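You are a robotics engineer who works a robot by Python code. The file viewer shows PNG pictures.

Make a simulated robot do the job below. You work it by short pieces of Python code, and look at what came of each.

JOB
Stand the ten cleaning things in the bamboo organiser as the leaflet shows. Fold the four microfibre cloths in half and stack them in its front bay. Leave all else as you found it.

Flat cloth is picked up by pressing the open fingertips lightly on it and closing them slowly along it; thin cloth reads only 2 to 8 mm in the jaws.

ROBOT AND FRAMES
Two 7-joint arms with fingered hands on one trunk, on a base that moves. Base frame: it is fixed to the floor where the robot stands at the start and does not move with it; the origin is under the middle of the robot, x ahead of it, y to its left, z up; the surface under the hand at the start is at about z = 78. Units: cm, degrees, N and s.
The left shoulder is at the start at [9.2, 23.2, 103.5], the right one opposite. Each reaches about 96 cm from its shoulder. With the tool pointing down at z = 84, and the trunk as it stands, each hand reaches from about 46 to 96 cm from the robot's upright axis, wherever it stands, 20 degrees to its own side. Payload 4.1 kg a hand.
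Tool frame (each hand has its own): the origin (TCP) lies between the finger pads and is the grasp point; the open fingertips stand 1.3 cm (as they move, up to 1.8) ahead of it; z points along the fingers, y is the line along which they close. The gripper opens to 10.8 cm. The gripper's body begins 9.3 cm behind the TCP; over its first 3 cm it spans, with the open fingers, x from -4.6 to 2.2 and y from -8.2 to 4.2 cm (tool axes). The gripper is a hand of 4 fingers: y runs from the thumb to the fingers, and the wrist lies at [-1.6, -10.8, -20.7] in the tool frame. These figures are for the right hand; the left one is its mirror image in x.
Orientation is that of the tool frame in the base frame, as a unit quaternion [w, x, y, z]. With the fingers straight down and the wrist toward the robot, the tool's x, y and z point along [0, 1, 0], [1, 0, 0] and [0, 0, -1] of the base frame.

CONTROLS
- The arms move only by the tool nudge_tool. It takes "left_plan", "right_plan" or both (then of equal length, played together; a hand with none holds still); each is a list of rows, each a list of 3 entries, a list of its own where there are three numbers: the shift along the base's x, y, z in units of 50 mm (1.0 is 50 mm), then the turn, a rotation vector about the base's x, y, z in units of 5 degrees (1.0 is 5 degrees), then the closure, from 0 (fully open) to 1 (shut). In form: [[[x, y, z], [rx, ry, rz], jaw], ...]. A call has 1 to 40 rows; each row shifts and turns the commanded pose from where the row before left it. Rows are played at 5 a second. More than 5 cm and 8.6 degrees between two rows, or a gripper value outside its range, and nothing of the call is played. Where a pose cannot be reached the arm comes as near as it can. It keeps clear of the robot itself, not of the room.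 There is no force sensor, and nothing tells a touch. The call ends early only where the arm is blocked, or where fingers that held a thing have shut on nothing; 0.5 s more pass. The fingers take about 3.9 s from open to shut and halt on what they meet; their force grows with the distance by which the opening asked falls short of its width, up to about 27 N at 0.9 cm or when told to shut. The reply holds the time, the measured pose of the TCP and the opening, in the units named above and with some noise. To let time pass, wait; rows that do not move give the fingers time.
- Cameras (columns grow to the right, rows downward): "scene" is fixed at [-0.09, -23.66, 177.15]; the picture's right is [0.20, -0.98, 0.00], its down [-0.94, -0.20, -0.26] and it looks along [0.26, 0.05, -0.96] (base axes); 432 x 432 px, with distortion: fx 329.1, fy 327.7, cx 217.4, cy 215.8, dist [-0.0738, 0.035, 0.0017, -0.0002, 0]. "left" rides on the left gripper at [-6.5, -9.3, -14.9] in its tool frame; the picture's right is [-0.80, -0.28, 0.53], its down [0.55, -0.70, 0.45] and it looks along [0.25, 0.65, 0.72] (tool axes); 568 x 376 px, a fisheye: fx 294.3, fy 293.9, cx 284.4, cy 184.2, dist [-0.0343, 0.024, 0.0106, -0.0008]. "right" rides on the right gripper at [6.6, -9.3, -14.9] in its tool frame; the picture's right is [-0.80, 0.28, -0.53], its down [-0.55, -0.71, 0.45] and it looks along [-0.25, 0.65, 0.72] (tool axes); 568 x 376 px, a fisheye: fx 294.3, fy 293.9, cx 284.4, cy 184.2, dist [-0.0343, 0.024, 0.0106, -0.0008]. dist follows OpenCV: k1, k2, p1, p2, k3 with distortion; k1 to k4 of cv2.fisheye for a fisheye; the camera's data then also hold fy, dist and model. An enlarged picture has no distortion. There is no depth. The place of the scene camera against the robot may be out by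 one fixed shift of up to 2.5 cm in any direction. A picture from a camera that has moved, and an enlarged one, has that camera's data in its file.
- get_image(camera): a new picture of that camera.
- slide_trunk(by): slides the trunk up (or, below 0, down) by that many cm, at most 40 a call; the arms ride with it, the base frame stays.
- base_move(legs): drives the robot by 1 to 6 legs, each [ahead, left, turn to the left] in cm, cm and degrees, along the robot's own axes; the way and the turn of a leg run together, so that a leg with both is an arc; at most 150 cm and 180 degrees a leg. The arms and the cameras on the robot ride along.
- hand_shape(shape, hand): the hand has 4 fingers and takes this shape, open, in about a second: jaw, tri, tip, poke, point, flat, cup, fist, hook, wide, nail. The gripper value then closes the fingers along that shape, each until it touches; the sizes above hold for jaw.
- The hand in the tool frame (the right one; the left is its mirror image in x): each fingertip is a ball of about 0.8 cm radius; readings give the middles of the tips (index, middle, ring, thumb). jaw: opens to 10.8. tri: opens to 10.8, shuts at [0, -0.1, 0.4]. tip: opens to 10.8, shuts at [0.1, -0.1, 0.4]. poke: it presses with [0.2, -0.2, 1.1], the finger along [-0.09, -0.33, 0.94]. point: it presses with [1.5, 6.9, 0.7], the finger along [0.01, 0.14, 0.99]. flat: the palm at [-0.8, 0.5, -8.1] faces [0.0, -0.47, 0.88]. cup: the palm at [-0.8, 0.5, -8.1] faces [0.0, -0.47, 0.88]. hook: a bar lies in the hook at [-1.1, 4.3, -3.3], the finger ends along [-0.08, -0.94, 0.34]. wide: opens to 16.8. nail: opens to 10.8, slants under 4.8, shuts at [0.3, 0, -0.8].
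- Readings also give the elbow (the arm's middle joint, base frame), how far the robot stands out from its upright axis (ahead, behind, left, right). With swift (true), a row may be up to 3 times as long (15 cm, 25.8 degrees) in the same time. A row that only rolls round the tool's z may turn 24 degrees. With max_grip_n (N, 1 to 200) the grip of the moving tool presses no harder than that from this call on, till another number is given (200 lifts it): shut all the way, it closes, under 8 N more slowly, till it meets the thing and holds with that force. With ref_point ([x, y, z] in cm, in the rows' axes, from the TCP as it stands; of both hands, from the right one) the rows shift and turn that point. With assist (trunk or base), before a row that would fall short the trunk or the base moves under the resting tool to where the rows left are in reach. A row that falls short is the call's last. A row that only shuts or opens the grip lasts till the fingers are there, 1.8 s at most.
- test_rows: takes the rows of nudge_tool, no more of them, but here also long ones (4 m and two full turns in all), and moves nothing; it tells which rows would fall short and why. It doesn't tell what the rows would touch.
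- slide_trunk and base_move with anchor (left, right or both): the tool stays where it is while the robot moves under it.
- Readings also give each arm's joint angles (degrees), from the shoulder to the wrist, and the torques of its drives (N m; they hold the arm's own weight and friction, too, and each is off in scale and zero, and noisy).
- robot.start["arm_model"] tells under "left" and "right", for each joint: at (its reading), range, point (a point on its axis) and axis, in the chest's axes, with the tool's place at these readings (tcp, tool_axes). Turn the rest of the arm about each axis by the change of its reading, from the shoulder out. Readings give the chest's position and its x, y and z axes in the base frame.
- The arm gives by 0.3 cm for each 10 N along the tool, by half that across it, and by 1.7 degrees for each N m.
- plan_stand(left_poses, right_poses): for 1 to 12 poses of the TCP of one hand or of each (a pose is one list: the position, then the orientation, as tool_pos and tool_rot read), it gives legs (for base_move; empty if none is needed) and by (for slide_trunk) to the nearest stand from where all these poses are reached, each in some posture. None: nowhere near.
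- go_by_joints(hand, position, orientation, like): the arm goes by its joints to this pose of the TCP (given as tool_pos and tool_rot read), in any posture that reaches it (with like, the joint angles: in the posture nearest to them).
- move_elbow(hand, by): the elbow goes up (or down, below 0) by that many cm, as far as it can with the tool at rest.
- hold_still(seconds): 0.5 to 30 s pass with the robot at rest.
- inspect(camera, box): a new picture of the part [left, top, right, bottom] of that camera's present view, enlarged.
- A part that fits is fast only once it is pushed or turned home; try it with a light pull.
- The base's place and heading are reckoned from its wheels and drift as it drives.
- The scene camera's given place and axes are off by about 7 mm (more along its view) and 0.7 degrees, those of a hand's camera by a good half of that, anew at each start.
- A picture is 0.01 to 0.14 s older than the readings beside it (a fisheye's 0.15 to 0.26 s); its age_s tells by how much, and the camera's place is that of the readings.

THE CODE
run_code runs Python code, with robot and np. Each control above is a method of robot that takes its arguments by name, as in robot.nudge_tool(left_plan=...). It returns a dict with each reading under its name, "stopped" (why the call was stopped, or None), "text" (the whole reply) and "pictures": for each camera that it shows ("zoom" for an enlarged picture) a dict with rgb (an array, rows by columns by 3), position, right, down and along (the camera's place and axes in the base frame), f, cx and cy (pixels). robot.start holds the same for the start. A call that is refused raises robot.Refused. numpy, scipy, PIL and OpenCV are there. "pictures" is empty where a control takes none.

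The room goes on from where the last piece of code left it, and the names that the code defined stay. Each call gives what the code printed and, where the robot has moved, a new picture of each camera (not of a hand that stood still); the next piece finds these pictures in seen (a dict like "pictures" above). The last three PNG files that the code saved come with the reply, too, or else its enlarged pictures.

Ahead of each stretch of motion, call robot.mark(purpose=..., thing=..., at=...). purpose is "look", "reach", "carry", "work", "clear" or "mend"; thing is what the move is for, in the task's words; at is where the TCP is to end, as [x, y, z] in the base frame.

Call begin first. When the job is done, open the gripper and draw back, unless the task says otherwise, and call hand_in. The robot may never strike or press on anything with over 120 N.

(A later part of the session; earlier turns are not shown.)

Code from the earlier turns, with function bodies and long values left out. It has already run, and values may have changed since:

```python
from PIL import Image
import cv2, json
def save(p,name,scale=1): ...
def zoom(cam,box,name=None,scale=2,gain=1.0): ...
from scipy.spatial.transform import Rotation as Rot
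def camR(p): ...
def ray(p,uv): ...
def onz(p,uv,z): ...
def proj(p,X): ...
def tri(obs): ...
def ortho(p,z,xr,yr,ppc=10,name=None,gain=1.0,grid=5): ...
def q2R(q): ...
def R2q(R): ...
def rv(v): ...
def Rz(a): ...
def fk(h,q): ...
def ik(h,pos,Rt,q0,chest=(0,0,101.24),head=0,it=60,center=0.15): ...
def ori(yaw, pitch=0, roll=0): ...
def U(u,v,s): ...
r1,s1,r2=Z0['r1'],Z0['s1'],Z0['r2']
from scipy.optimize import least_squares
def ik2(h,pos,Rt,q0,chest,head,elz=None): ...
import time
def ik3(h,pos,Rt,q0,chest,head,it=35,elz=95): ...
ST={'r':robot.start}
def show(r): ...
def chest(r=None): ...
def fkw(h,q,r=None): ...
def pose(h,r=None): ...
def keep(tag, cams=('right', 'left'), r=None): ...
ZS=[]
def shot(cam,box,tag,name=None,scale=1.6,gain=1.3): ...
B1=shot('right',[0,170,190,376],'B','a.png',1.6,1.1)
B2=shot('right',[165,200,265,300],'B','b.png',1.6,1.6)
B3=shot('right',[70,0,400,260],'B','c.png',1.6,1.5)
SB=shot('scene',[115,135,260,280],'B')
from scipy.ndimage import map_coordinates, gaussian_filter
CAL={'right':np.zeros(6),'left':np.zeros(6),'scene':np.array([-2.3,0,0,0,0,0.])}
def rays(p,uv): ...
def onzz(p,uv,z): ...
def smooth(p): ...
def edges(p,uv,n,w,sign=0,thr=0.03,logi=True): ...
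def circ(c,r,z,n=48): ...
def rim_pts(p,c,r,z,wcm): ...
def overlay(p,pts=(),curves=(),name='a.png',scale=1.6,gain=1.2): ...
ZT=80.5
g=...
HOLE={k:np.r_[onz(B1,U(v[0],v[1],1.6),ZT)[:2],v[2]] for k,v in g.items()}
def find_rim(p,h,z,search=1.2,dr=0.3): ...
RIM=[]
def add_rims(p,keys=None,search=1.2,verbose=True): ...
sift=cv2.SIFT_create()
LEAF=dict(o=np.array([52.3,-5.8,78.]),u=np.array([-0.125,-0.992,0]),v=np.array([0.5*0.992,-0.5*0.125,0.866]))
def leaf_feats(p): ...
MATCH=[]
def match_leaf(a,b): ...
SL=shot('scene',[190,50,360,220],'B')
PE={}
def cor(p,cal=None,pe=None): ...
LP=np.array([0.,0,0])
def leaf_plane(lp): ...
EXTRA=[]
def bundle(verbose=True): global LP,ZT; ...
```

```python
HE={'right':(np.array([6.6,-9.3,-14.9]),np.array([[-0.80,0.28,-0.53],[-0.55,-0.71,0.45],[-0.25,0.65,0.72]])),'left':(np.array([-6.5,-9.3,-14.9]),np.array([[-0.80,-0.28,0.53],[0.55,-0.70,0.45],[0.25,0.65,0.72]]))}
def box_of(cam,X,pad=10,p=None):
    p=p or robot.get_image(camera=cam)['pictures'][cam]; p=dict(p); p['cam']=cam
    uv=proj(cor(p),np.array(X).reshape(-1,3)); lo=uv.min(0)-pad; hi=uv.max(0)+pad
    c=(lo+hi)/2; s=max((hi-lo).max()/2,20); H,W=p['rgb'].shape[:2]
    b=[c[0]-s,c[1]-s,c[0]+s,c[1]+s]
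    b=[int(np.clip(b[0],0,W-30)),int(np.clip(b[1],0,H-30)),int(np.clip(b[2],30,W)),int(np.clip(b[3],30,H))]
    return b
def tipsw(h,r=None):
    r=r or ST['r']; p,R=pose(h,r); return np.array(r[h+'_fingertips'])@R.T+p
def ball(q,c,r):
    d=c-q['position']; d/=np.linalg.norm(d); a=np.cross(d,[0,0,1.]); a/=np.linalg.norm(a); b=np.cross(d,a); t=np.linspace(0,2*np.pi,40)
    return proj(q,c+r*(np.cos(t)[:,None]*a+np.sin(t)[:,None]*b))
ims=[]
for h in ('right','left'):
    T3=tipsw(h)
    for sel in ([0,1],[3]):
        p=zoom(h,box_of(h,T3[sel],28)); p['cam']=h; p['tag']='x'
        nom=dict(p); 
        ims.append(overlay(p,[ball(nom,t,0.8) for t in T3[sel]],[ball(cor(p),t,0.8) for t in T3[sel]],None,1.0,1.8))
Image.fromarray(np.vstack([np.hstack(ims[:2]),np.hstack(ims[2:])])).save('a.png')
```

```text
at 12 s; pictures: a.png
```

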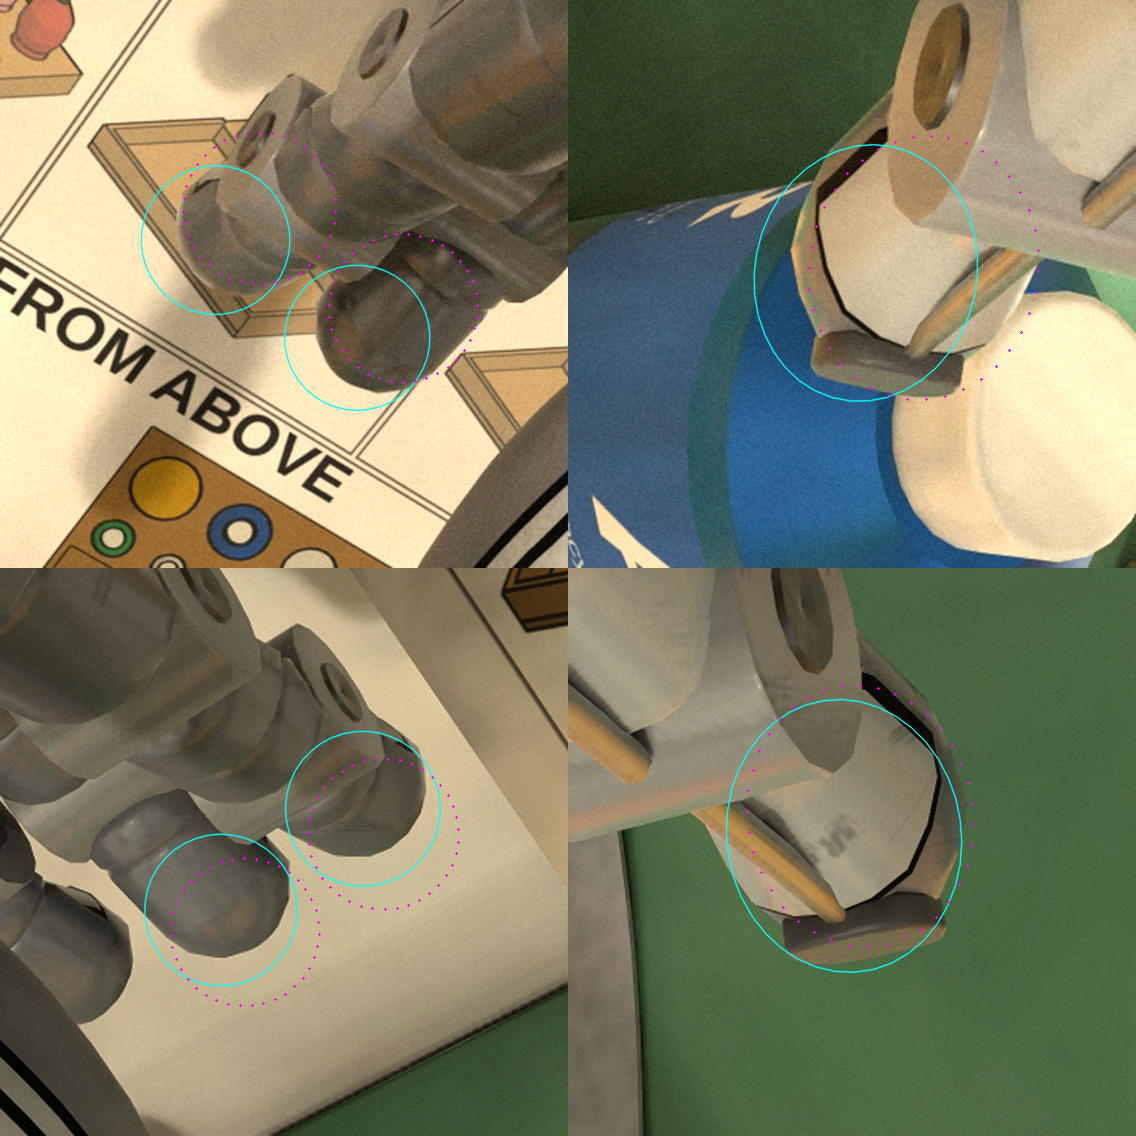

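```python
TIPOBS=[]
obs={('right',0):[(247,225),(385,325)],('right',1):[(325,270)],('left',0):[(355,217),(220,320)],('left',1):[(267,262)]}
for h in ('right','left'):
    T3=tipsw(h)
    for j,sel in enumerate(([0,1],[3])):
        p=zoom(h,box_of(h,T3[sel],28)); p['cam']=h; p['tag']='x'
        for t,u in zip(T3[sel],obs[(h,j)]): TIPOBS.append((p,t,np.array(u,float)))
def tipres(cal,pe,zt,H):
    o=[]
    for p,t,u in TIPOBS:
        q=cor(p,cal,{}); d=rays(q,u)[0]; v=t-q['position']; v=v-d*(v@d); o.append([v@q['right'],v@q['down']])
    return np.concatenate(o)/0.09
EXTRA.append(tipres); bundle()
# surfaces of revolution
def sd_poly(r,z,prof):
    P=np.array([(0,prof[0][1])]+list(prof)+[(0,prof[-1][1])],float); A=P[:-1]; Bq=P[1:]; E=Bq-A; L=np.maximum((E**2).sum(1),1e-9)
    dr=r[...,None]-A[:,0]; dz=z[...,None]-A[:,1]; t=np.clip((dr*E[:,0]+dz*E[:,1])/L,0,1)
    d=np.sqrt((dr-t*E[:,0])**2+(dz-t*E[:,1])**2).min(-1)
    zs=np.array([q[1] for q in prof])+np.arange(len(prof))*1e-6; ins=(z>zs[0])&(z<zs[-1])&(r<np.interp(z,zs,[q[0] for q in prof]))
    return np.where(ins,-d,d)
def sil_res(q,uv,base,ax,prof):
    d=rays(q,uv); o=q['position']-base; Hh=prof[-1][1]; t0=(ax*Hh/2-o)@d.T; span=Hh/2+max(a for a,b in prof)+0.5
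    for n in (90,13,9):
        t=t0[:,None]+np.linspace(-span,span,n); X=o+t[...,None]*d[:,None,:]; z=X@ax; r=np.sqrt(np.maximum((X**2).sum(-1)-z*z,0))
        s=sd_poly(r,z,prof); k=s.argmin(1); t0=t[np.arange(len(d)),k]; span=2*span/(n-1)
    return s.min(1)
def rings(base,ax,prof,n=40):
    a=np.cross(ax,[1,0.3,0.1]); a/=np.linalg.norm(a); b=np.cross(ax,a); t=np.arange(n)*2*np.pi/n
    return [base+ax*z+r*(np.cos(t)[:,None]*a+np.sin(t)[:,None]*b) for r,z in prof]
def sil_curve(q,base,ax,prof):
    Rg=[proj(q,X) for X in rings(base,ax,prof)]; al=np.vstack(Rg); lo=al.min(0)-4; s=900/max((al.max(0)-lo).max()+4,1)
    m=np.zeros((904,904),np.uint8)
    for a,b in zip(Rg[:-1],Rg[1:]): cv2.fillConvexPoly(m,cv2.convexHull(np.round((np.vstack([a,b])-lo)*s).astype(np.int32)),255)
    c=max(cv2.findContours(m,cv2.RETR_EXTERNAL,cv2.CHAIN_APPROX_NONE)[0],key=len)[:,0,:].astype(float)
    t=np.roll(c,-6,0)-np.roll(c,6,0); n=np.c_[-t[:,1],t[:,0]]; n/=np.linalg.norm(n,axis=1)[:,None]+1e-9
    st=max(1,len(c)//110); return c[::st]/s+lo,n[::st]
def fit_sor(pics,model,x0,sig,wins=(0.5,0.25,0.12,0.08),name=None,gain=1.4,sel=None,prior=None):
    # model(x,p)-> base,axis,profile
    x=np.array(x0,float); xp=np.array(x0 if prior is None else prior,float); sig=np.array(sig,float); Q=[cor(p) for p in pics]
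    for w in wins:
        E=[]
        for p,q in zip(pics,Q):
            b,ax,pr=model(x,p); uv,n=sil_curve(q,b,ax,pr); c=b+ax*pr[-1][1]/2; dist=(c-q['position'])@q['along']
            e,ok=edges(p,uv,n,max(2,int(w*q['f']/dist)),0,0.035)
            if sel is not None: ok&=sel(p,e,n)
            E.append(e[ok])
        def f(x,raw=False):
            r=[sil_res(q,e,*model(x,p)) for p,q,e in zip(pics,Q,E)]
            if raw: return r
            r=np.concatenate(r)/max(0.03,w/4); return np.r_[np.sign(r)*np.sqrt(np.log1p(r*r)),(x-xp)/sig]
        x=least_squares(f,x,diff_step=None,max_nfev=12,x_scale=np.minimum(sig,1)).x
    r=f(x,True); print('fit',x.round(2),'inliers',[(int((np.abs(a)<0.05).sum()),len(a)) for a in r])
    if name:
        ims=[overlay(p,[e[np.abs(a)<0.05]],[sil_curve(q,*model(x,p))[0]],None,1.0 if p['cam']!='scene' else 568/432,gain) for p,q,e,a in zip(pics,Q,E,r)]
        Image.fromarray(np.hstack([i[:568,:568] for i in ims])).save(name)
    return x
UP=np.array([0,0,1.])
xy=fit_sor([B2,ZS[1],ZS[6]],lambda x,p:(np.array([x[0],x[1],x[2]]),UP,[(x[3],0),(x[3],x[4]-1.2),(x[5],x[4]-1.2),(x[5],x[4]-0.15),(x[5]-0.15,x[4])]),[44,-29.8,78,2.75,5.5,2.8],[2,2,1,.3,2,.3],wins=(0.9,0.5,0.25,0.12,0.08),name='a.png')
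```

```text
rms rim cm 0.011 leaf 0.028 [array([-0.9,  0.4, -0.4,  0.2,  0.6, -0.3,  0.2,  0.2, -0.7,  0.2,  0.3, -0.6])]
right [ 0.19 -0.08 -0.33  0.31  0.03  0.  ] sd [0.06 0.07 0.1  0.12 0.1  0.1 ]
left [ 0.2   0.39  0.84 -0.16  0.09  0.07] sd [0.06 0.06 0.11 0.11 0.11 0.11]
scene [-1.   -0.66 -2.49  0.49  0.36  0.1 ] sd [0.23 0.22 0.23 0.14 0.13 0.11]
ZT 80.83071800011822 0.15013950454076055 LP [-0.15 -1.77 -0.39]
{'b1': [38.42, 0.42, 3.01], 'b2': [37.33, -7.12, 2.72], 'b3': [36.3, -14.26, 2.42], 'b4': [35.24, -21.59, 2.12], 'f1': [32.32, 2.32, 1.8], 'f2': [31.51, -3.24, 1.5], 'f3': [30.77, -8.4, 1.2], 'f4': [30.09, -13.16, 1.0], 'f5': [29.43, -17.72, 0.8], 'f6': [28.8, -22.08, 0.81]}
{('left', 'A'): [0.0, 0.01, -0.03, 0.0, 0.01, -0.0], ('right', 'A'): [0.01, 0.02, 0.02, 0.0, -0.02, 0.05], ('right', 'B'): [-0.01, -0.03, 0.01, -0.01, -0.01, -0.05]}
fit [ 44.49 -29.93  78.1    2.92   6.05   2.95] inliers [(111, 111), (115, 115), (61, 62)]
at 12 s; pictures: a.png
```

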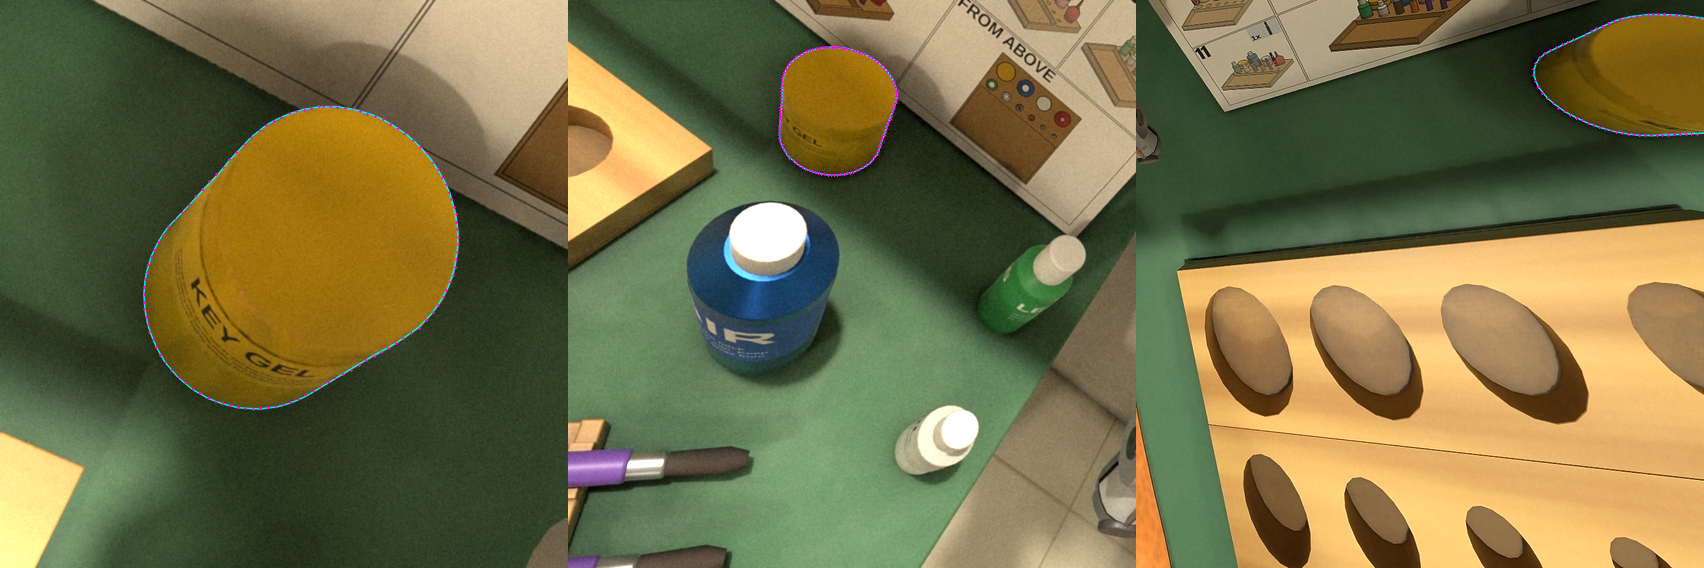

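```python
s1['cam']='scene'; s1['tag']='B'
ZTAB=78.08
def bottle(x): # r, z shoulder, z neck, r neck, r cap, top
    return [(x[0],0),(x[0],x[1]),(x[3],x[2]),(x[4],x[2]),(x[4],x[5]-0.1),(x[4]-0.1,x[5])]
OBJ={'yellow':dict(c=np.array([44.49,-29.93]),prof=[(2.92,0),(2.92,4.85),(2.95,4.85),(2.95,5.9),(2.8,6.05)])}
for n,a,b in [('blue',(317,377),(359,471)),('green',(797,410),(753,353)),('white',(626,693),(680,673))]:
    r1['cam']='right'; print(n,*tri([(cor(r1),U(*a,1.6)),(cor(s1),U(*b,2))]))
for n,x0,nm in (('blue',[32.5,-34.2,2.62,11,13,1.35,1.2,14.8],'a.png'),('green',[40.3,-45.5,1.72,7.5,8.4,1.0,1.0,10.7],'b.png'),('white',[30.7,-45.3,1.42,5.5,6.2,0.8,0.8,8.0],'c.png')):
    x=fit_sor([ZS[1],s1],lambda x,p:(np.array([x[0],x[1],ZTAB]),UP,bottle(x[2:])),x0,[2,2,.2,2,2,.1,.3,2],wins=(0.7,0.5,0.3,0.2,0.12,0.08),name=nm)
    OBJ[n]=dict(c=x[:2],prof=bottle(x[2:]))
# hole floor: the floor's far edge seen by the right camera at A
q=cor(ZS[2])
for k,uv in (('b3',(200,338)),('b4',(372,457))):
    for z in (78.2,78.4,78.6,78.8,79.0):
        W=onz(q,U(*uv,1.4),z); print(k,z,round(np.hypot(*(W[:2]-HOLE[k][:2]))-HOLE[k][2],2),end='; ')
```

```text
blue [ 32.05 -34.23  93.59] [0.04 0.04]
green [ 38.09 -44.62  92.75] [0.19 0.19]
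white [ 30.11 -44.89  88.02] [0.16 0.16]
fit [ 32.59 -34.36   2.6   11.29  10.65   1.35   1.09  14.66] inliers [(87, 101), (103, 107)]
fit [ 39.92 -45.55   1.72   9.46   5.23   1.05   1.05  11.42] inliers [(88, 98), (93, 98)]
fit [ 30.53 -45.31   1.39   6.38   4.97   0.81   0.83   8.82] inliers [(106, 109), (93, 108)]
b3 78.2 0.42; b3 78.4 0.26; b3 78.6 0.11; b3 78.8 -0.04; b3 79.0 -0.2; b4 78.2 0.24; b4 78.4 0.12; b4 78.6 0.0; b4 78.8 -0.11; b4 79.0 -0.23;
at 12 s; pictures: a.png, b.png, c.png
```

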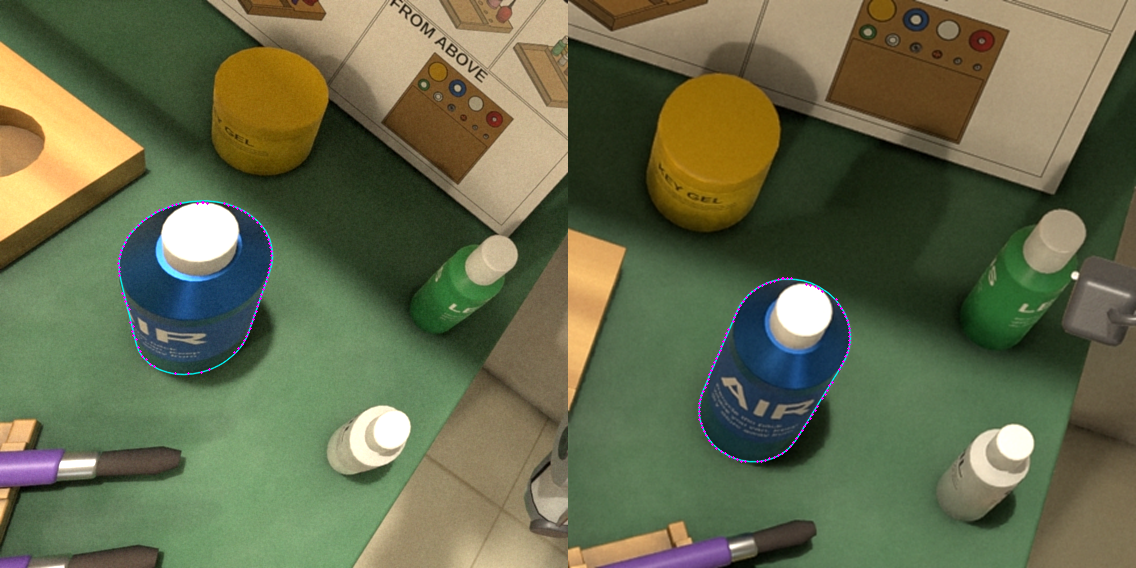

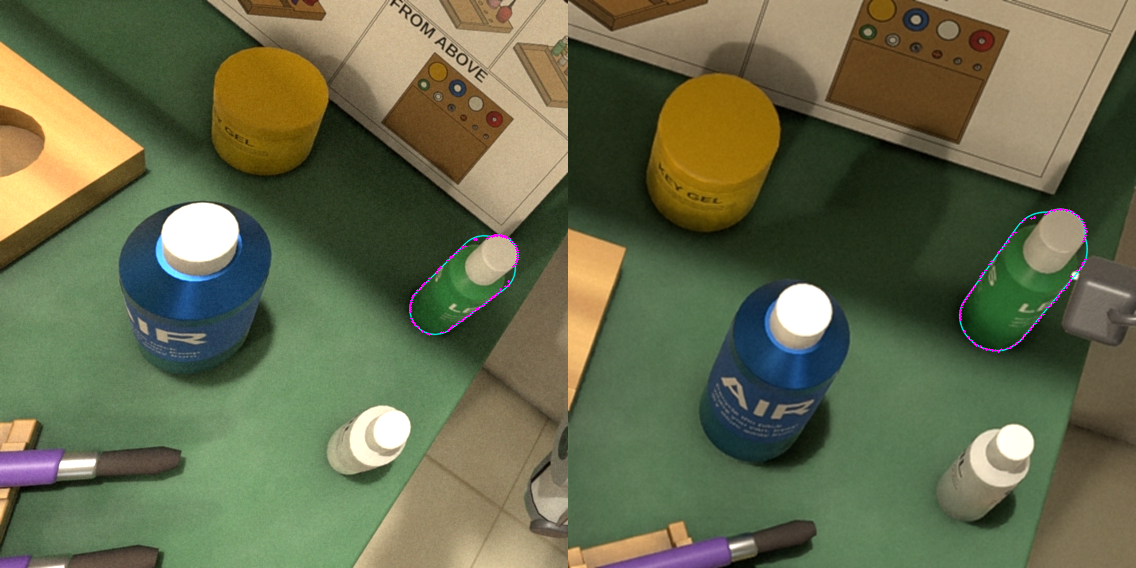

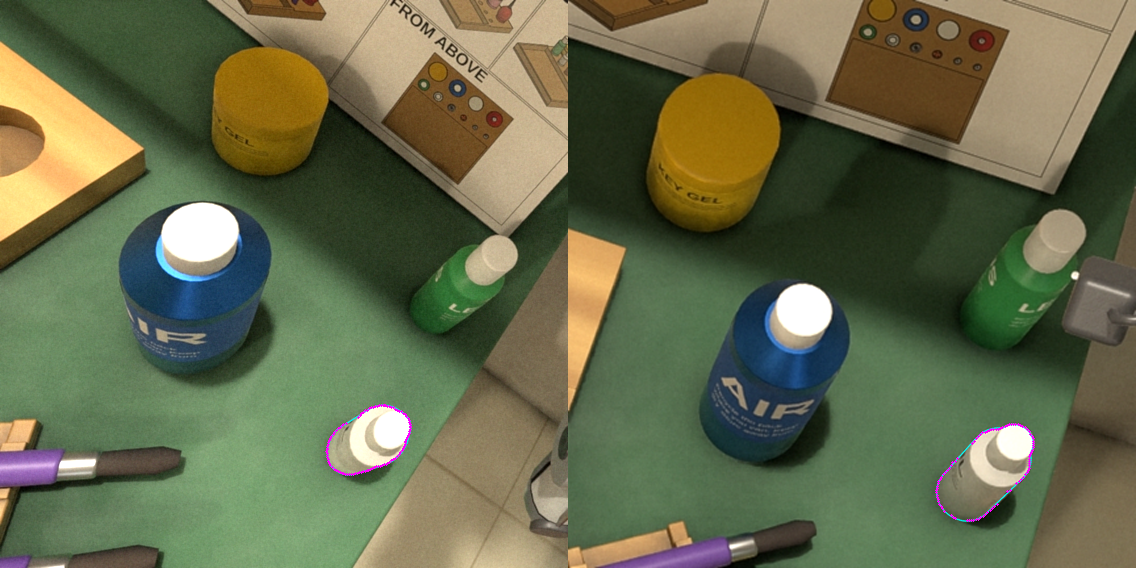

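```python
from scipy.spatial.transform import Slerp
from scipy.ndimage import gaussian_filter1d
ZF=78.65
OBJ['blue']['prof']=[(2.6,0),(2.6,11.3),(1.3,12.9),(1.1,12.9),(1.1,14.6),(1.0,14.7)]
OBJ['green']['prof']=[(1.7,0),(1.7,8.3),(1.05,9.2),(1.05,11.3),(0.95,11.4)]
OBJ['white']['prof']=[(1.4,0),(1.4,6.35),(0.83,7.1),(0.83,8.7),(0.73,8.8)]
CMD={'right':[np.array([39,-29,100.]),ori(-12),0.0],'left':[np.array([55.9,-5.6,98.]),ori(0),0.0]}
def jaw(op): return float(np.clip(1-op/10.7,0,1))
def plan(h,wps,v=3.6,w=7.5,blend=2.0,n=None,vend=None):
    # wps: (pos,R,jaw); None keeps the former. Corners are rounded, speed eases in and out.
    P=[CMD[h][0]];Rs=[CMD[h][1]];Jw=[CMD[h][2]]
    for p,R,j in wps:
        P.append(P[-1] if p is None else np.array(p,float)); Rs.append(Rs[-1] if R is None else R); Jw.append(Jw[-1] if j is None else j)
    P=np.array(P); Rr=Rot.from_matrix(np.array(Rs))
    seg=[max(np.linalg.norm(P[i+1]-P[i])/v,np.degrees((Rr[i+1]*Rr[i].inv()).magnitude())/w,abs(Jw[i+1]-Jw[i])/0.052,1e-3) for i in range(len(P)-1)]
    S=np.r_[0,np.cumsum(seg)]; L=S[-1]; M=400; s=np.linspace(0,L,M)
    X=np.stack([np.interp(s,S,P[:,k]) for k in range(3)],1); Q=Slerp(S,Rr)(s).as_quat()
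    for i in range(1,M):
        if Q[i]@Q[i-1]<0: Q[i]*=-1
    Y=np.c_[X,Q]
    if len(P)>2 and blend>0:
        sg=min(blend/v/(L/M),M/8); pad=M-1
        Yp=np.vstack([2*Y[0]-Y[:0:-1],Y,2*Y[-1]-Y[-2::-1]]); Y=gaussian_filter1d(Yp,sg,axis=0)[pad:pad+M]
    N=n or int(np.ceil(L+(2 if L>1.5 else 1 if L>0.3 else 0)))
    N=max(N,1); e=min(N/2,max(N-L,1e-3)) if n is None else min(N/2,2)
    t=np.linspace(0,N,2001); vel=np.minimum(1,np.minimum(t,N-t)/e+1e-6); cs=np.cumsum(vel); cs=(cs-cs[0])/(cs[-1]-cs[0])
    sk=np.interp(np.arange(1,N+1),t,cs)*L
    Z=np.stack([np.interp(sk,s,Y[:,k]) for k in range(7)],1); Z[-1]=np.r_[P[-1],Q[-1]]
    jj=np.interp(sk,S,Jw)
    return [(z[:3],Rot.from_quat(z[3:]).as_matrix(),float(j)) for z,j in zip(Z,jj)]
def torows(h,tr):
    p,R,_=CMD[h]; rows=[]
    for p2,R2,j in tr:
        rows.append([((p2-p)/5).round(5).tolist(),(np.degrees(Rot.from_matrix(R2@R.T).as_rotvec())/5).round(5).tolist(),round(j,4)]); p,R=p2,R2
    return rows
def go(right=None,left=None,test=False,grip=None,quiet=False,**kw):
    W={h:w for h,w in (('right',right),('left',left)) if w is not None}
    tr={h:plan(h,w,**kw) for h,w in W.items()}; N=max(len(t) for t in tr.values())
    for h in W:
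        if len(tr[h])<N: tr[h]=plan(h,W[h],**{**kw,'n':N})
    return play(tr,test,grip,quiet)
def play(tr,test=False,grip=None,quiet=False):
    args={h+'_plan':torows(h,t) for h,t in tr.items()}
    t=robot.test_rows(**args)
    if test: print(len(list(tr.values())[0]),'rows:',t['text'][:600]); return t
    if 'short' in t['text'].split('\n')[0] and 'no row' not in t['text'].lower() and 'none' not in t['text'].split('\n')[0].lower(): print('TEST:',t['text'][:600]); raise RuntimeError('rows fall short')
    if grip: args['max_grip_n']=grip
    r=robot.nudge_tool(**args); ST['r']=r
    for h in tr: CMD[h]=list(tr[h][-1])
    if r['stopped']: print('STOPPED',r['stopped'],r['text'][:400])
    for h in tr:
        p,R=pose(h); print('t',r['time'],h,'at',p,'err',p-CMD[h][0],'rot err',np.degrees(Rot.from_matrix(R@CMD[h][1].T).as_rotvec()).round(1),'open',r[h+'_opening'],'q',np.round(r[h+'_joint angles']).astype(int),'elb',r[h+'_elbow'])
    return r
c=OBJ['yellow']['c']
wr=[([c[0]-0.3,c[1]+0.1,91],ori(-15),jaw(8.6)),([c[0],c[1],86],None,jaw(8.2)),([c[0],c[1],83.4],None,None)]
wl=[([58,12,96],ori(5),jaw(9))]
go(wr,wl,test=True)
```

```text
8 rows: every row is in reach
left fingertips at the last pose, as now bent (base frame): [[64.0, 11.6, 95.7], [64.0, 13.5, 95.7], [63.8, 15.3, 96.1], [51.7, 12.1, 95.9]]
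right fingertips at the last pose, as now bent (base frame): [[50.6, -30.5, 83.0], [50.2, -32.5, 83.0], [43.1, -32.4, 89.3], [38.4, -29.0, 83.2]]
at 12 s; pictures: scene
```

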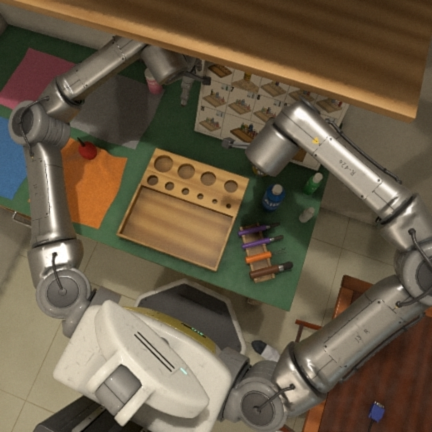

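```python
def play(tr,test=False,grip=None,quiet=False):
    args={h+'_plan':torows(h,t) for h,t in tr.items()}
    t=robot.test_rows(**args)
    if test: print(len(list(tr.values())[0]),'rows:',t['text'][:700]); return t
    if not t['text'].startswith('every row is in reach'): print('TEST:',t['text'][:900]); raise RuntimeError('rows fall short')
    if grip: args['max_grip_n']=grip
    r=robot.nudge_tool(**args); ST['r']=r
    for h in tr: CMD[h]=list(tr[h][-1])
    if r['stopped']: print('STOPPED',r['stopped'],r['text'][:400])
    for h in tr:
        p,R=pose(h); print('t',r['time'],h,'at',p,'err',p-CMD[h][0],'rot err',np.degrees(Rot.from_matrix(R@CMD[h][1].T).as_rotvec()).round(1),'open',r[h+'_opening'],'q',np.round(r[h+'_joint angles']).astype(int),'elb',r[h+'_elbow'])
    if r['stopped']: raise RuntimeError('stopped')
    return r
robot.mark(purpose='reach',thing='yellow key gel jar',at=[c[0],c[1],83.4])
robot.hand_shape(shape='tri',hand='left')
r=go(wr,wl,v=3.0)
print(r['right_fingertips'])
def objpts(n,base=None):
    o=OBJ[n]; b=np.r_[o['c'],ZTAB] if base is None else base
    return np.vstack(rings(b,UP,o['prof'],8))
p=shot('right',box_of('right',objpts('yellow'),25),'C')
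overlay(p,[],[sil_curve(cor(p),np.r_[c,ZTAB],UP,OBJ['yellow']['prof'])[0]],'a.png',1.5,1.5);
```

```text
t 15.8 right at [ 44.49 -29.92  83.42] err [0.   0.01 0.02] rot err [-0.   0.3  0.2] open 8.42 q [ 100   42  -89   92 -111   69 -100] elb [16.3, -55.8, 113.8]
t 15.8 left at [57.88 11.9  96.06] err [-0.12 -0.1   0.06] rot err [ 0.2  0.  -0.1] open 8.95 q [  72   76  -46   83 -111   82 -140] elb [23.0, 34.1, 107.8]
[[0.98, 4.97, 0.37], [-1.01, 4.84, 0.43], [-2.69, -0.71, -6.06], [-0.55, -4.91, 0.32]]
at 16 s; pictures: scene, right, left, a.png
```

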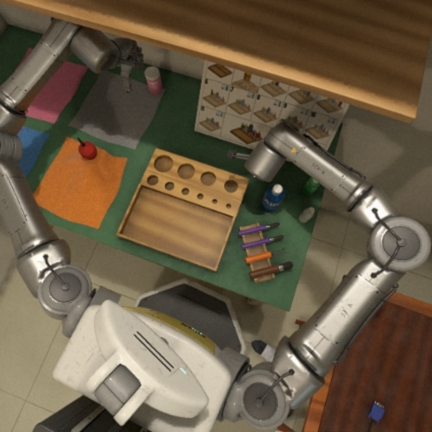

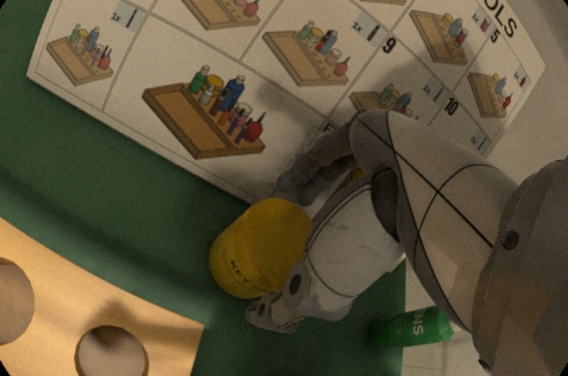

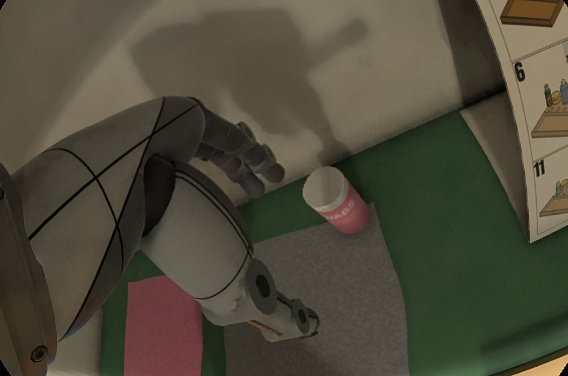

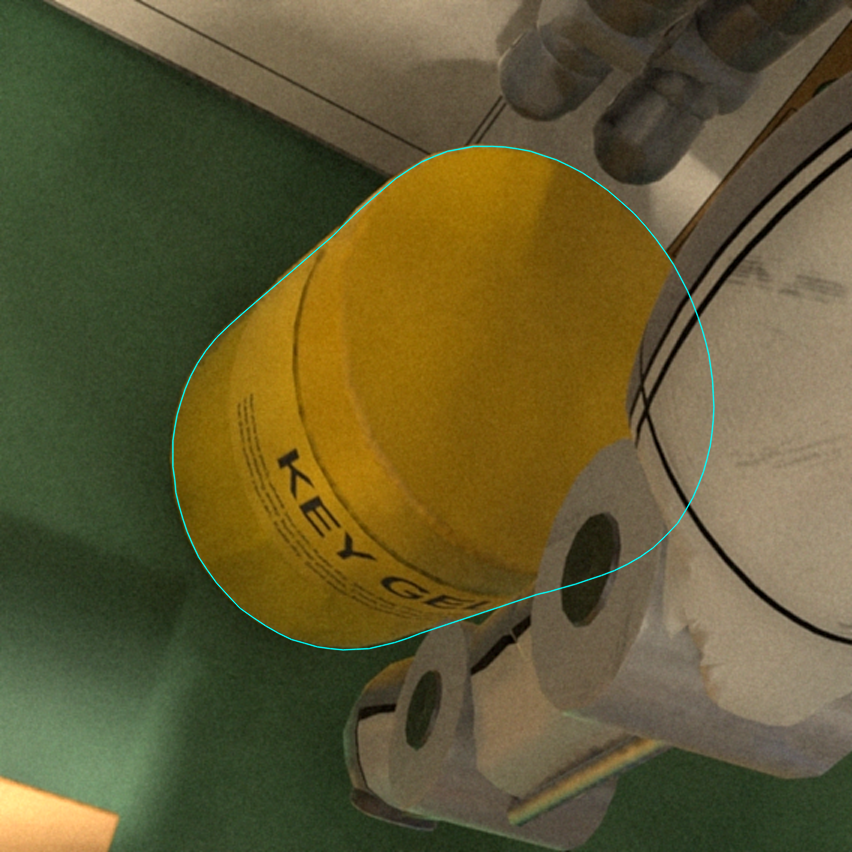

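```python
p=shot('right',[0,230,200,376],'C'); add_rims(p,search=0.5)
p=shot('right',[30,0,330,200],'C'); print(match_leaf(p,ZS[0]),match_leaf(p,ZS[4]))
p=shot('left',[400,0,568,376],'C'); print(match_leaf(p,ZS[0])); add_rims(p,search=0.5)
def shut(h,force,dp=None):
    tr=[]
    if dp is not None: tr.append((CMD[h][0]+np.array(dp),CMD[h][1],CMD[h][2]))
    p=tr[-1][0] if tr else CMD[h][0]
    tr+=[(p,CMD[h][1],1.0)]
    r=play({h:tr},grip=force); print('tips',r[h+'_fingertips']); return r
r=shut('right',15,[0,0,-0.4])
p=shot('right',box_of('right',objpts('yellow'),25),'C2')
overlay(p,[],[sil_curve(cor(p),np.r_[c,ZTAB],UP,OBJ['yellow']['prof'])[0]],'a.png',1.5,1.5);
bundle()
```

```text
right C [('b3', [36.28, -14.25, 2.42]), ('b4', [35.21, -21.58, 2.12]), ('f5', [29.41, -17.71, 0.81]), ('f6', [28.78, -22.08, 0.81])]
100 125
67
left C [('b1', [38.48, 0.38, 3.03])]
t 18.1 right at [ 44.47 -29.94  82.98] err [-0.02 -0.01 -0.02] rot err [-0.   0.3  0.2] open 4.9 q [ 100   42  -89   92 -112   68 -100] elb [16.4, -55.8, 113.6]
tips [[1.07, 3.12, 0.45], [-1.0, 3.0, 0.42], [-2.76, -0.76, -6.52], [-0.29, -3.45, 0.31]]
rms rim cm 0.012 leaf 0.027 [array([-0.9,  0.4, -0.4,  0.2,  0.6, -0.2,  0.2,  0.1, -0.7,  0.1,  0.4, -0.6])]
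right [ 0.19 -0.1  -0.31  0.28  0.03  0.06] sd [0.06 0.06 0.09 0.1  0.09 0.08]
left [ 0.21  0.39  0.85 -0.18  0.08  0.12] sd [0.06 0.05 0.09 0.1  0.1  0.09]
scene [-0.95 -0.68 -2.51  0.49  0.33  0.15] sd [0.21 0.21 0.17 0.12 0.11 0.1 ]
ZT 80.85551344658458 0.10790956615895549 LP [-0.15 -1.76 -0.31]
{'b1': [38.45, 0.43, 3.01], 'b2': [37.36, -7.11, 2.71], 'b3': [36.32, -14.25, 2.42], 'b4': [35.25, -21.58, 2.12], 'f1': [32.35, 2.33, 1.8], 'f2': [31.55, -3.23, 1.5], 'f3': [30.8, -8.38, 1.2], 'f4': [30.11, -13.14, 1.0], 'f5': [29.46, -17.7, 0.8], 'f6': [28.82, -22.06, 0.81]}
{('left', 'A'): [0.03, 0.0, -0.02, -0.02, 0.01, -0.01], ('right', 'A'): [-0.01, 0.03, 0.02, 0.01, -0.02, 0.07], ('right', 'B'): [-0.01, -0.03, 0.01, -0.01, -0.01, -0.02], ('left', 'C'): [-0.03, 0.01, -0.01, 0.02, 0.01, 0.01], ('right', 'C'): [0.01, -0.01, 0.01, -0.0, 0.01, -0.05]}
at 18 s; pictures: scene, right, a.png
```

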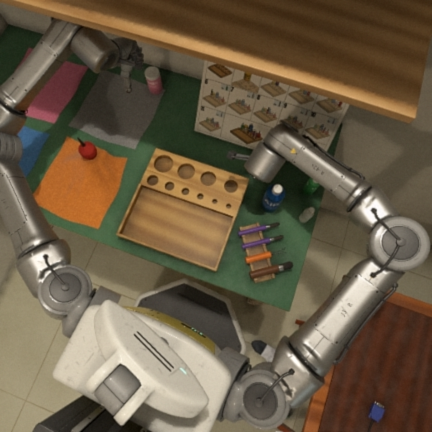

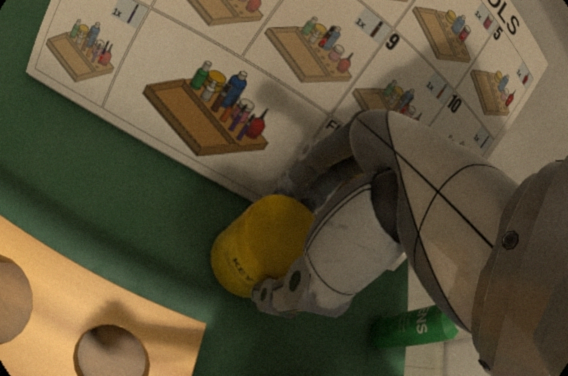

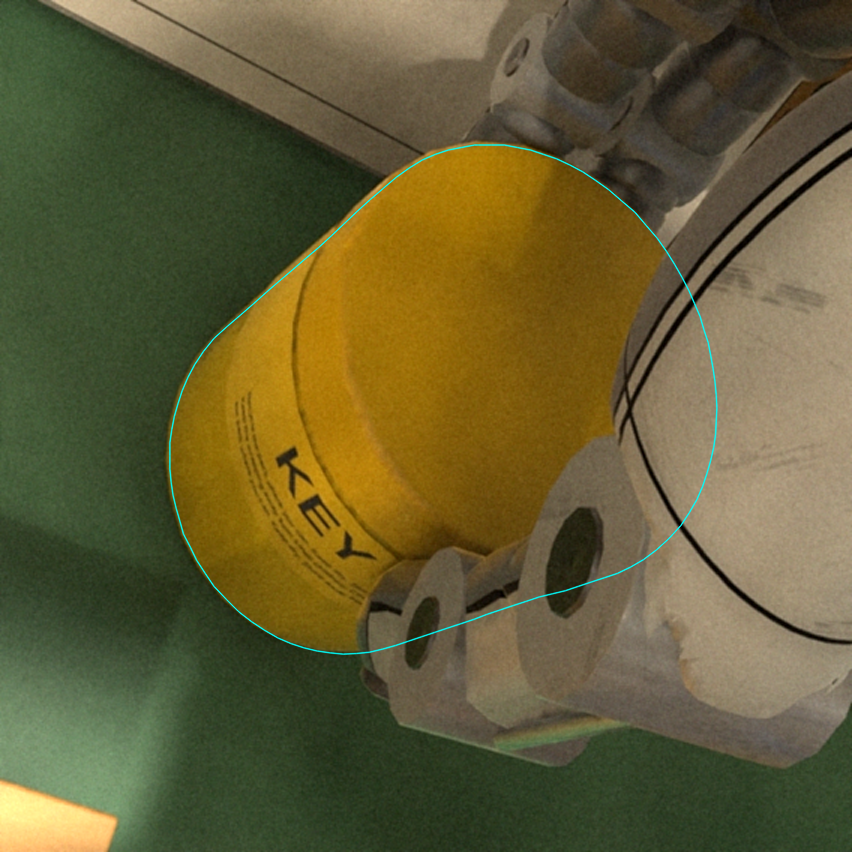

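```python
HELD={}
def take(h,n,base,ax=UP):
    p,R=CMD[h][:2]; HELD[h]=dict(n=n,b=R.T@(np.array(base)-p),a=R.T@np.array(ax))
def heldw(h):
    p,R=CMD[h][:2]; return p+R@HELD[h]['b'],R@HELD[h]['a']
def tcp_for(h,base,R):
    return np.array(base)-R@HELD[h]['b']
def upright(h,R):
    a=R@HELD[h]['a']; ax=np.cross(a,UP); s=np.linalg.norm(ax)
    return R if s<1e-9 else rv(ax/s*np.degrees(np.arctan2(s,a@UP)))@R
take('right','yellow',np.r_[c,ZTAB])
R=ori(0); H=HOLE['b1']; tgt=tcp_for('right',[H[0],H[1],ZT+0.6],R)
robot.mark(purpose='carry',thing='yellow key gel jar',at=tcp_for('right',[H[0],H[1],ZF],R).tolist())
p0=CMD['right'][0]
r=go([(p0+[-0.3,0.3,5.5],None,None),(tgt+[0.5,-2,2.5],R,None),(tgt,None,None)],v=3.2)
def measure(h,hole,tag,others=(),name='a.png',wins=(0.4,0.2,0.12,0.08),sig=(0.4,0.4,0.15,3,3),gain=1.5,sel=None):
    b,a=heldw(h); prof=OBJ[HELD[h]['n']]['prof']; Hh=HOLE[hole]
    X=np.vstack(rings(b,a,prof,8)+[circ(Hh,Hh[2],ZT,8)])
    pics=[shot(h,box_of(h,X,14),tag)]+[shot(o,box_of(o,X,8),tag if o!='scene' else 'B') for o in others]
    def model(x,p): 
        a2=rv([x[3],x[4],0])@a; return b+x[:3]+(a-a2)*prof[-1][1]*0.7,a2,prof
    x=fit_sor(pics,model,np.zeros(5),sig,wins=wins,sel=sel)
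    b2,a2,_=model(x,None); p,R=CMD[h][:2]; HELD[h]['b']=R.T@(b2-p); HELD[h]['a']=R.T@a2
    ims=[]
    for pp in pics:
        q=cor(pp); ims.append(overlay(pp,[proj(q,circ(Hh,Hh[2],ZT,60))],[sil_curve(q,b2,a2,prof)[0]],None,(1.4 if pp['cam']!='scene' else 1.4*568/432),gain)[:794,:794])
    Image.fromarray(np.hstack(ims)).save(name)
    print('bottom',b2,'off hole',b2[:2]-Hh[:2],'above top',round(b2[2]-ZT,2),'tilt',np.degrees(a2[:2]).round(1))
    return pics
pics=measure('right','b1','D',('left',))
p=shot('right',[0,150,330,376],'D'); add_rims(p,search=0.4)
```

```text
t 21.4 right at [38.46  0.46 86.32] err [ 0.01  0.03 -0.06] rot err [0. 0. 0.] open 4.84 q [ 112    9  -83   77 -106   73  -97] elb [20.7, -32.9, 115.3]
fit [ 0.07  0.09 -0.07  0.32  0.76] inliers [(75, 78), (23, 34)]
bottom [38.46  0.54 81.39] off hole [0.01 0.11] above top 0.53 tilt [ 0.8 -0.3]
right D [('f1', [32.41, 2.44, 1.78]), ('f2', [31.6, -3.07, 1.48]), ('f3', [30.86, -8.18, 1.18])]
at 21 s; pictures: scene, right, a.png
```

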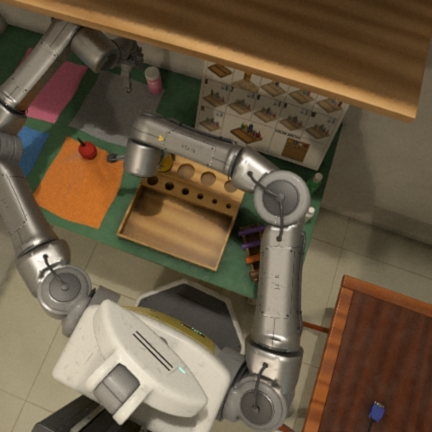

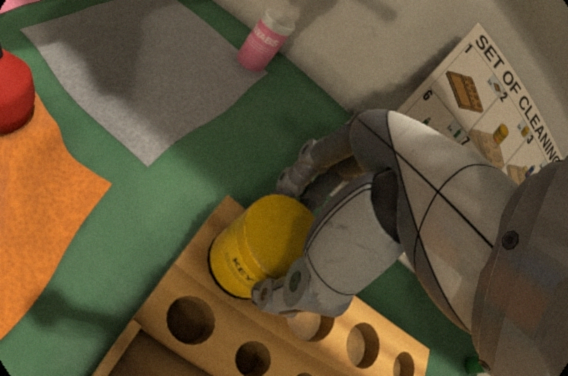

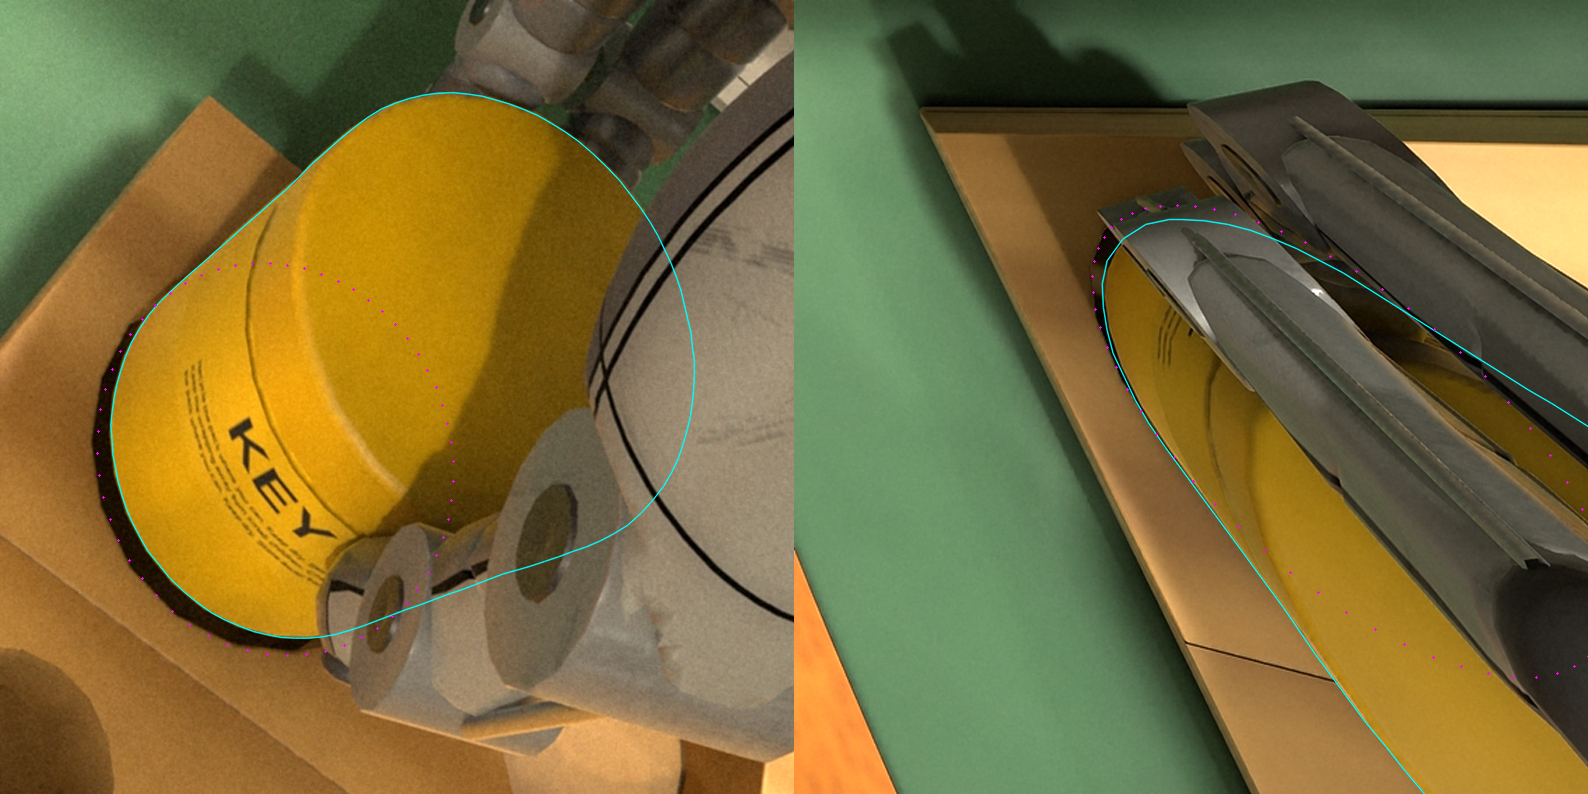

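```python
def rim_only(p,k,w=0.25):
    # the visible part of a rim that is partly hidden
    h=HOLE[k]; e=rim_pts(p,h,h[2],ZT,w); W=onzz(cor(p),e,ZT); return e,np.hypot(W[:,0]-h[0],W[:,1]-h[1])-h[2]
t0=time.time()
p=shot('right',[150,270,430,376],'D'); add_rims(p,['b3','b4','f1','f2','f3','f4'],search=0.4)
p=shot('right',[400,10,568,200],'D'); print(match_leaf(p,ZS[0]),match_leaf(p,ZS[4]))
bundle(); print(time.time()-t0)
pics=measure('right','b1','D')
```

```text
right D [('b3', [36.34, -14.0, 2.39]), ('b4', [35.28, -21.25, 2.09]), ('f1', [32.4, 2.43, 1.79]), ('f2', [31.6, -3.08, 1.49]), ('f3', [30.85, -8.2, 1.19]), ('f4', [30.17, -12.92, 0.99])]
99 118
rms rim cm 0.012 leaf 0.025 [array([-0.9,  0.4, -0.5,  0.2,  0.8, -0.4,  0.3,  0.1, -0.7,  0.1,  0.6, -0.4])]
right [ 0.15 -0.11 -0.35  0.24  0.13  0.06] sd [0.05 0.05 0.09 0.08 0.06 0.06]
left [ 0.18  0.4   0.89 -0.14  0.13  0.14] sd [0.05 0.05 0.09 0.08 0.08 0.07]
scene [-1.03 -0.52 -2.46  0.5   0.41  0.19] sd [0.19 0.18 0.15 0.12 0.09 0.07]
ZT 80.79707547039222 0.09071567288223516 LP [-0.18 -1.82 -0.37]
{'b1': [38.47, 0.47, 3.02], 'b2': [37.37, -7.07, 2.72], 'b3': [36.33, -14.22, 2.42], 'b4': [35.26, -21.56, 2.12], 'f1': [32.38, 2.38, 1.8], 'f2': [31.56, -3.18, 1.5], 'f3': [30.81, -8.34, 1.2], 'f4': [30.11, -13.11, 1.0], 'f5': [29.45, -17.67, 0.81], 'f6': [28.81, -22.03, 0.81]}
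{('left', 'A'): [0.03, 0.0, -0.02, -0.02, 0.02, -0.02], ('right', 'A'): [-0.02, 0.04, 0.01, 0.03, -0.02, 0.07], ('right', 'B'): [0.01, -0.02, -0.0, 0.02, -0.01, -0.02], ('left', 'C'): [-0.02, 0.01, -0.02, 0.03, 0.0, 0.01], ('right', 'C'): [0.03, -0.02, -0.03, 0.01, -0.01, -0.05], ('right', 'D'): [-0.03, -0.01, 0.05, -0.07, -0.0, -0.01]}
4.716968774795532
fit [-0.04 -0.02  0.08  0.07  0.1 ] inliers [(73, 80)]
bottom [38.41  0.52 81.46] off hole [-0.06  0.06] above top 0.66 tilt [ 0.9 -0.4]
at 21 s; pictures: a.png
```

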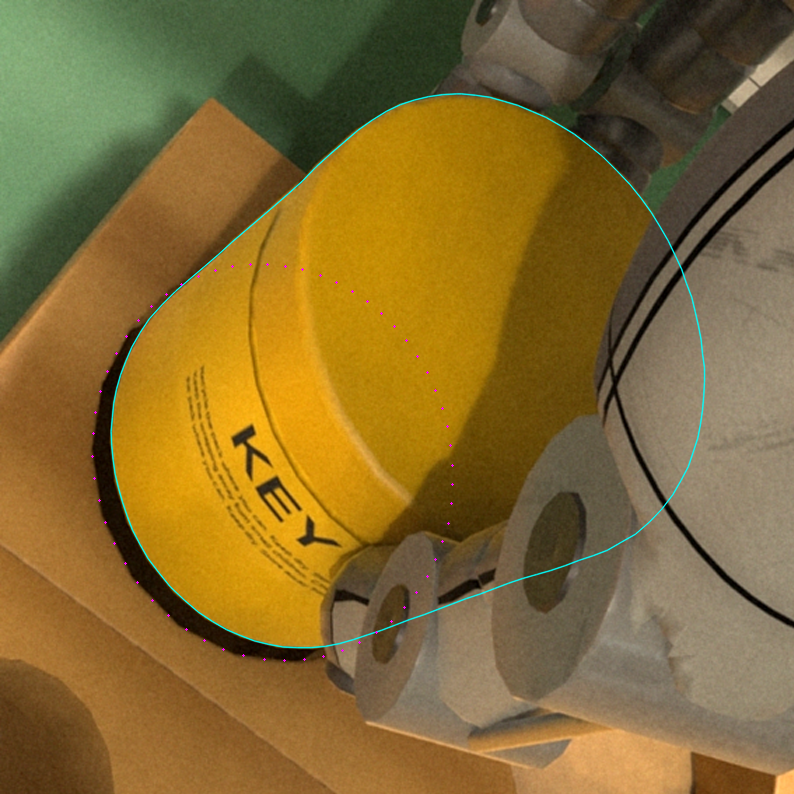

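```python
ZTAB=78.05; ZF=78.6
def enter(h,hole,depth=0.7,fix=True,off=(0,0)):
    Hh=HOLE[hole]; R=upright(h,CMD[h][1]) if fix else CMD[h][1]; b,_=heldw(h); c=Hh[:2]+np.array(off)
    z1=max(min(b[2]-0.2,ZT+0.45),ZT+0.3)
    tr=[(tcp_for(h,[c[0],c[1],z],R),R,1.0) for z in (z1,ZT+0.2,ZT-0.05,ZT-0.35,ZT-depth)]
    return play({h:tr})
robot.mark(purpose='carry',thing='yellow key gel jar',at=tcp_for('right',[H[0],H[1],ZF],R).tolist())
r=enter('right','b1')
def above(zmin):
    # keep only outline points whose ray meets the rim plane outside the hidden part
    return None
b,a=heldw('right'); p=shot('right',box_of('right',np.vstack(rings(b,a,OBJ['yellow']['prof'],8)),14),'D2')
q=cor(dict(p,tag='D')); overlay(p,[proj(q,circ(HOLE['b1'],3.0,ZT,60))],[sil_curve(q,b,a,OBJ['yellow']['prof'])[0]],'a.png',1.4,1.4);
```

```text
t 22.9 right at [38.41  0.48 84.96] err [-0.03  0.08 -0.05] rot err [-0.   0.3 -0. ] open 4.84 q [ 112    8  -84   78 -108   73  -95] elb [20.8, -32.6, 114.8]
at 23 s; pictures: scene, right, a.png
```

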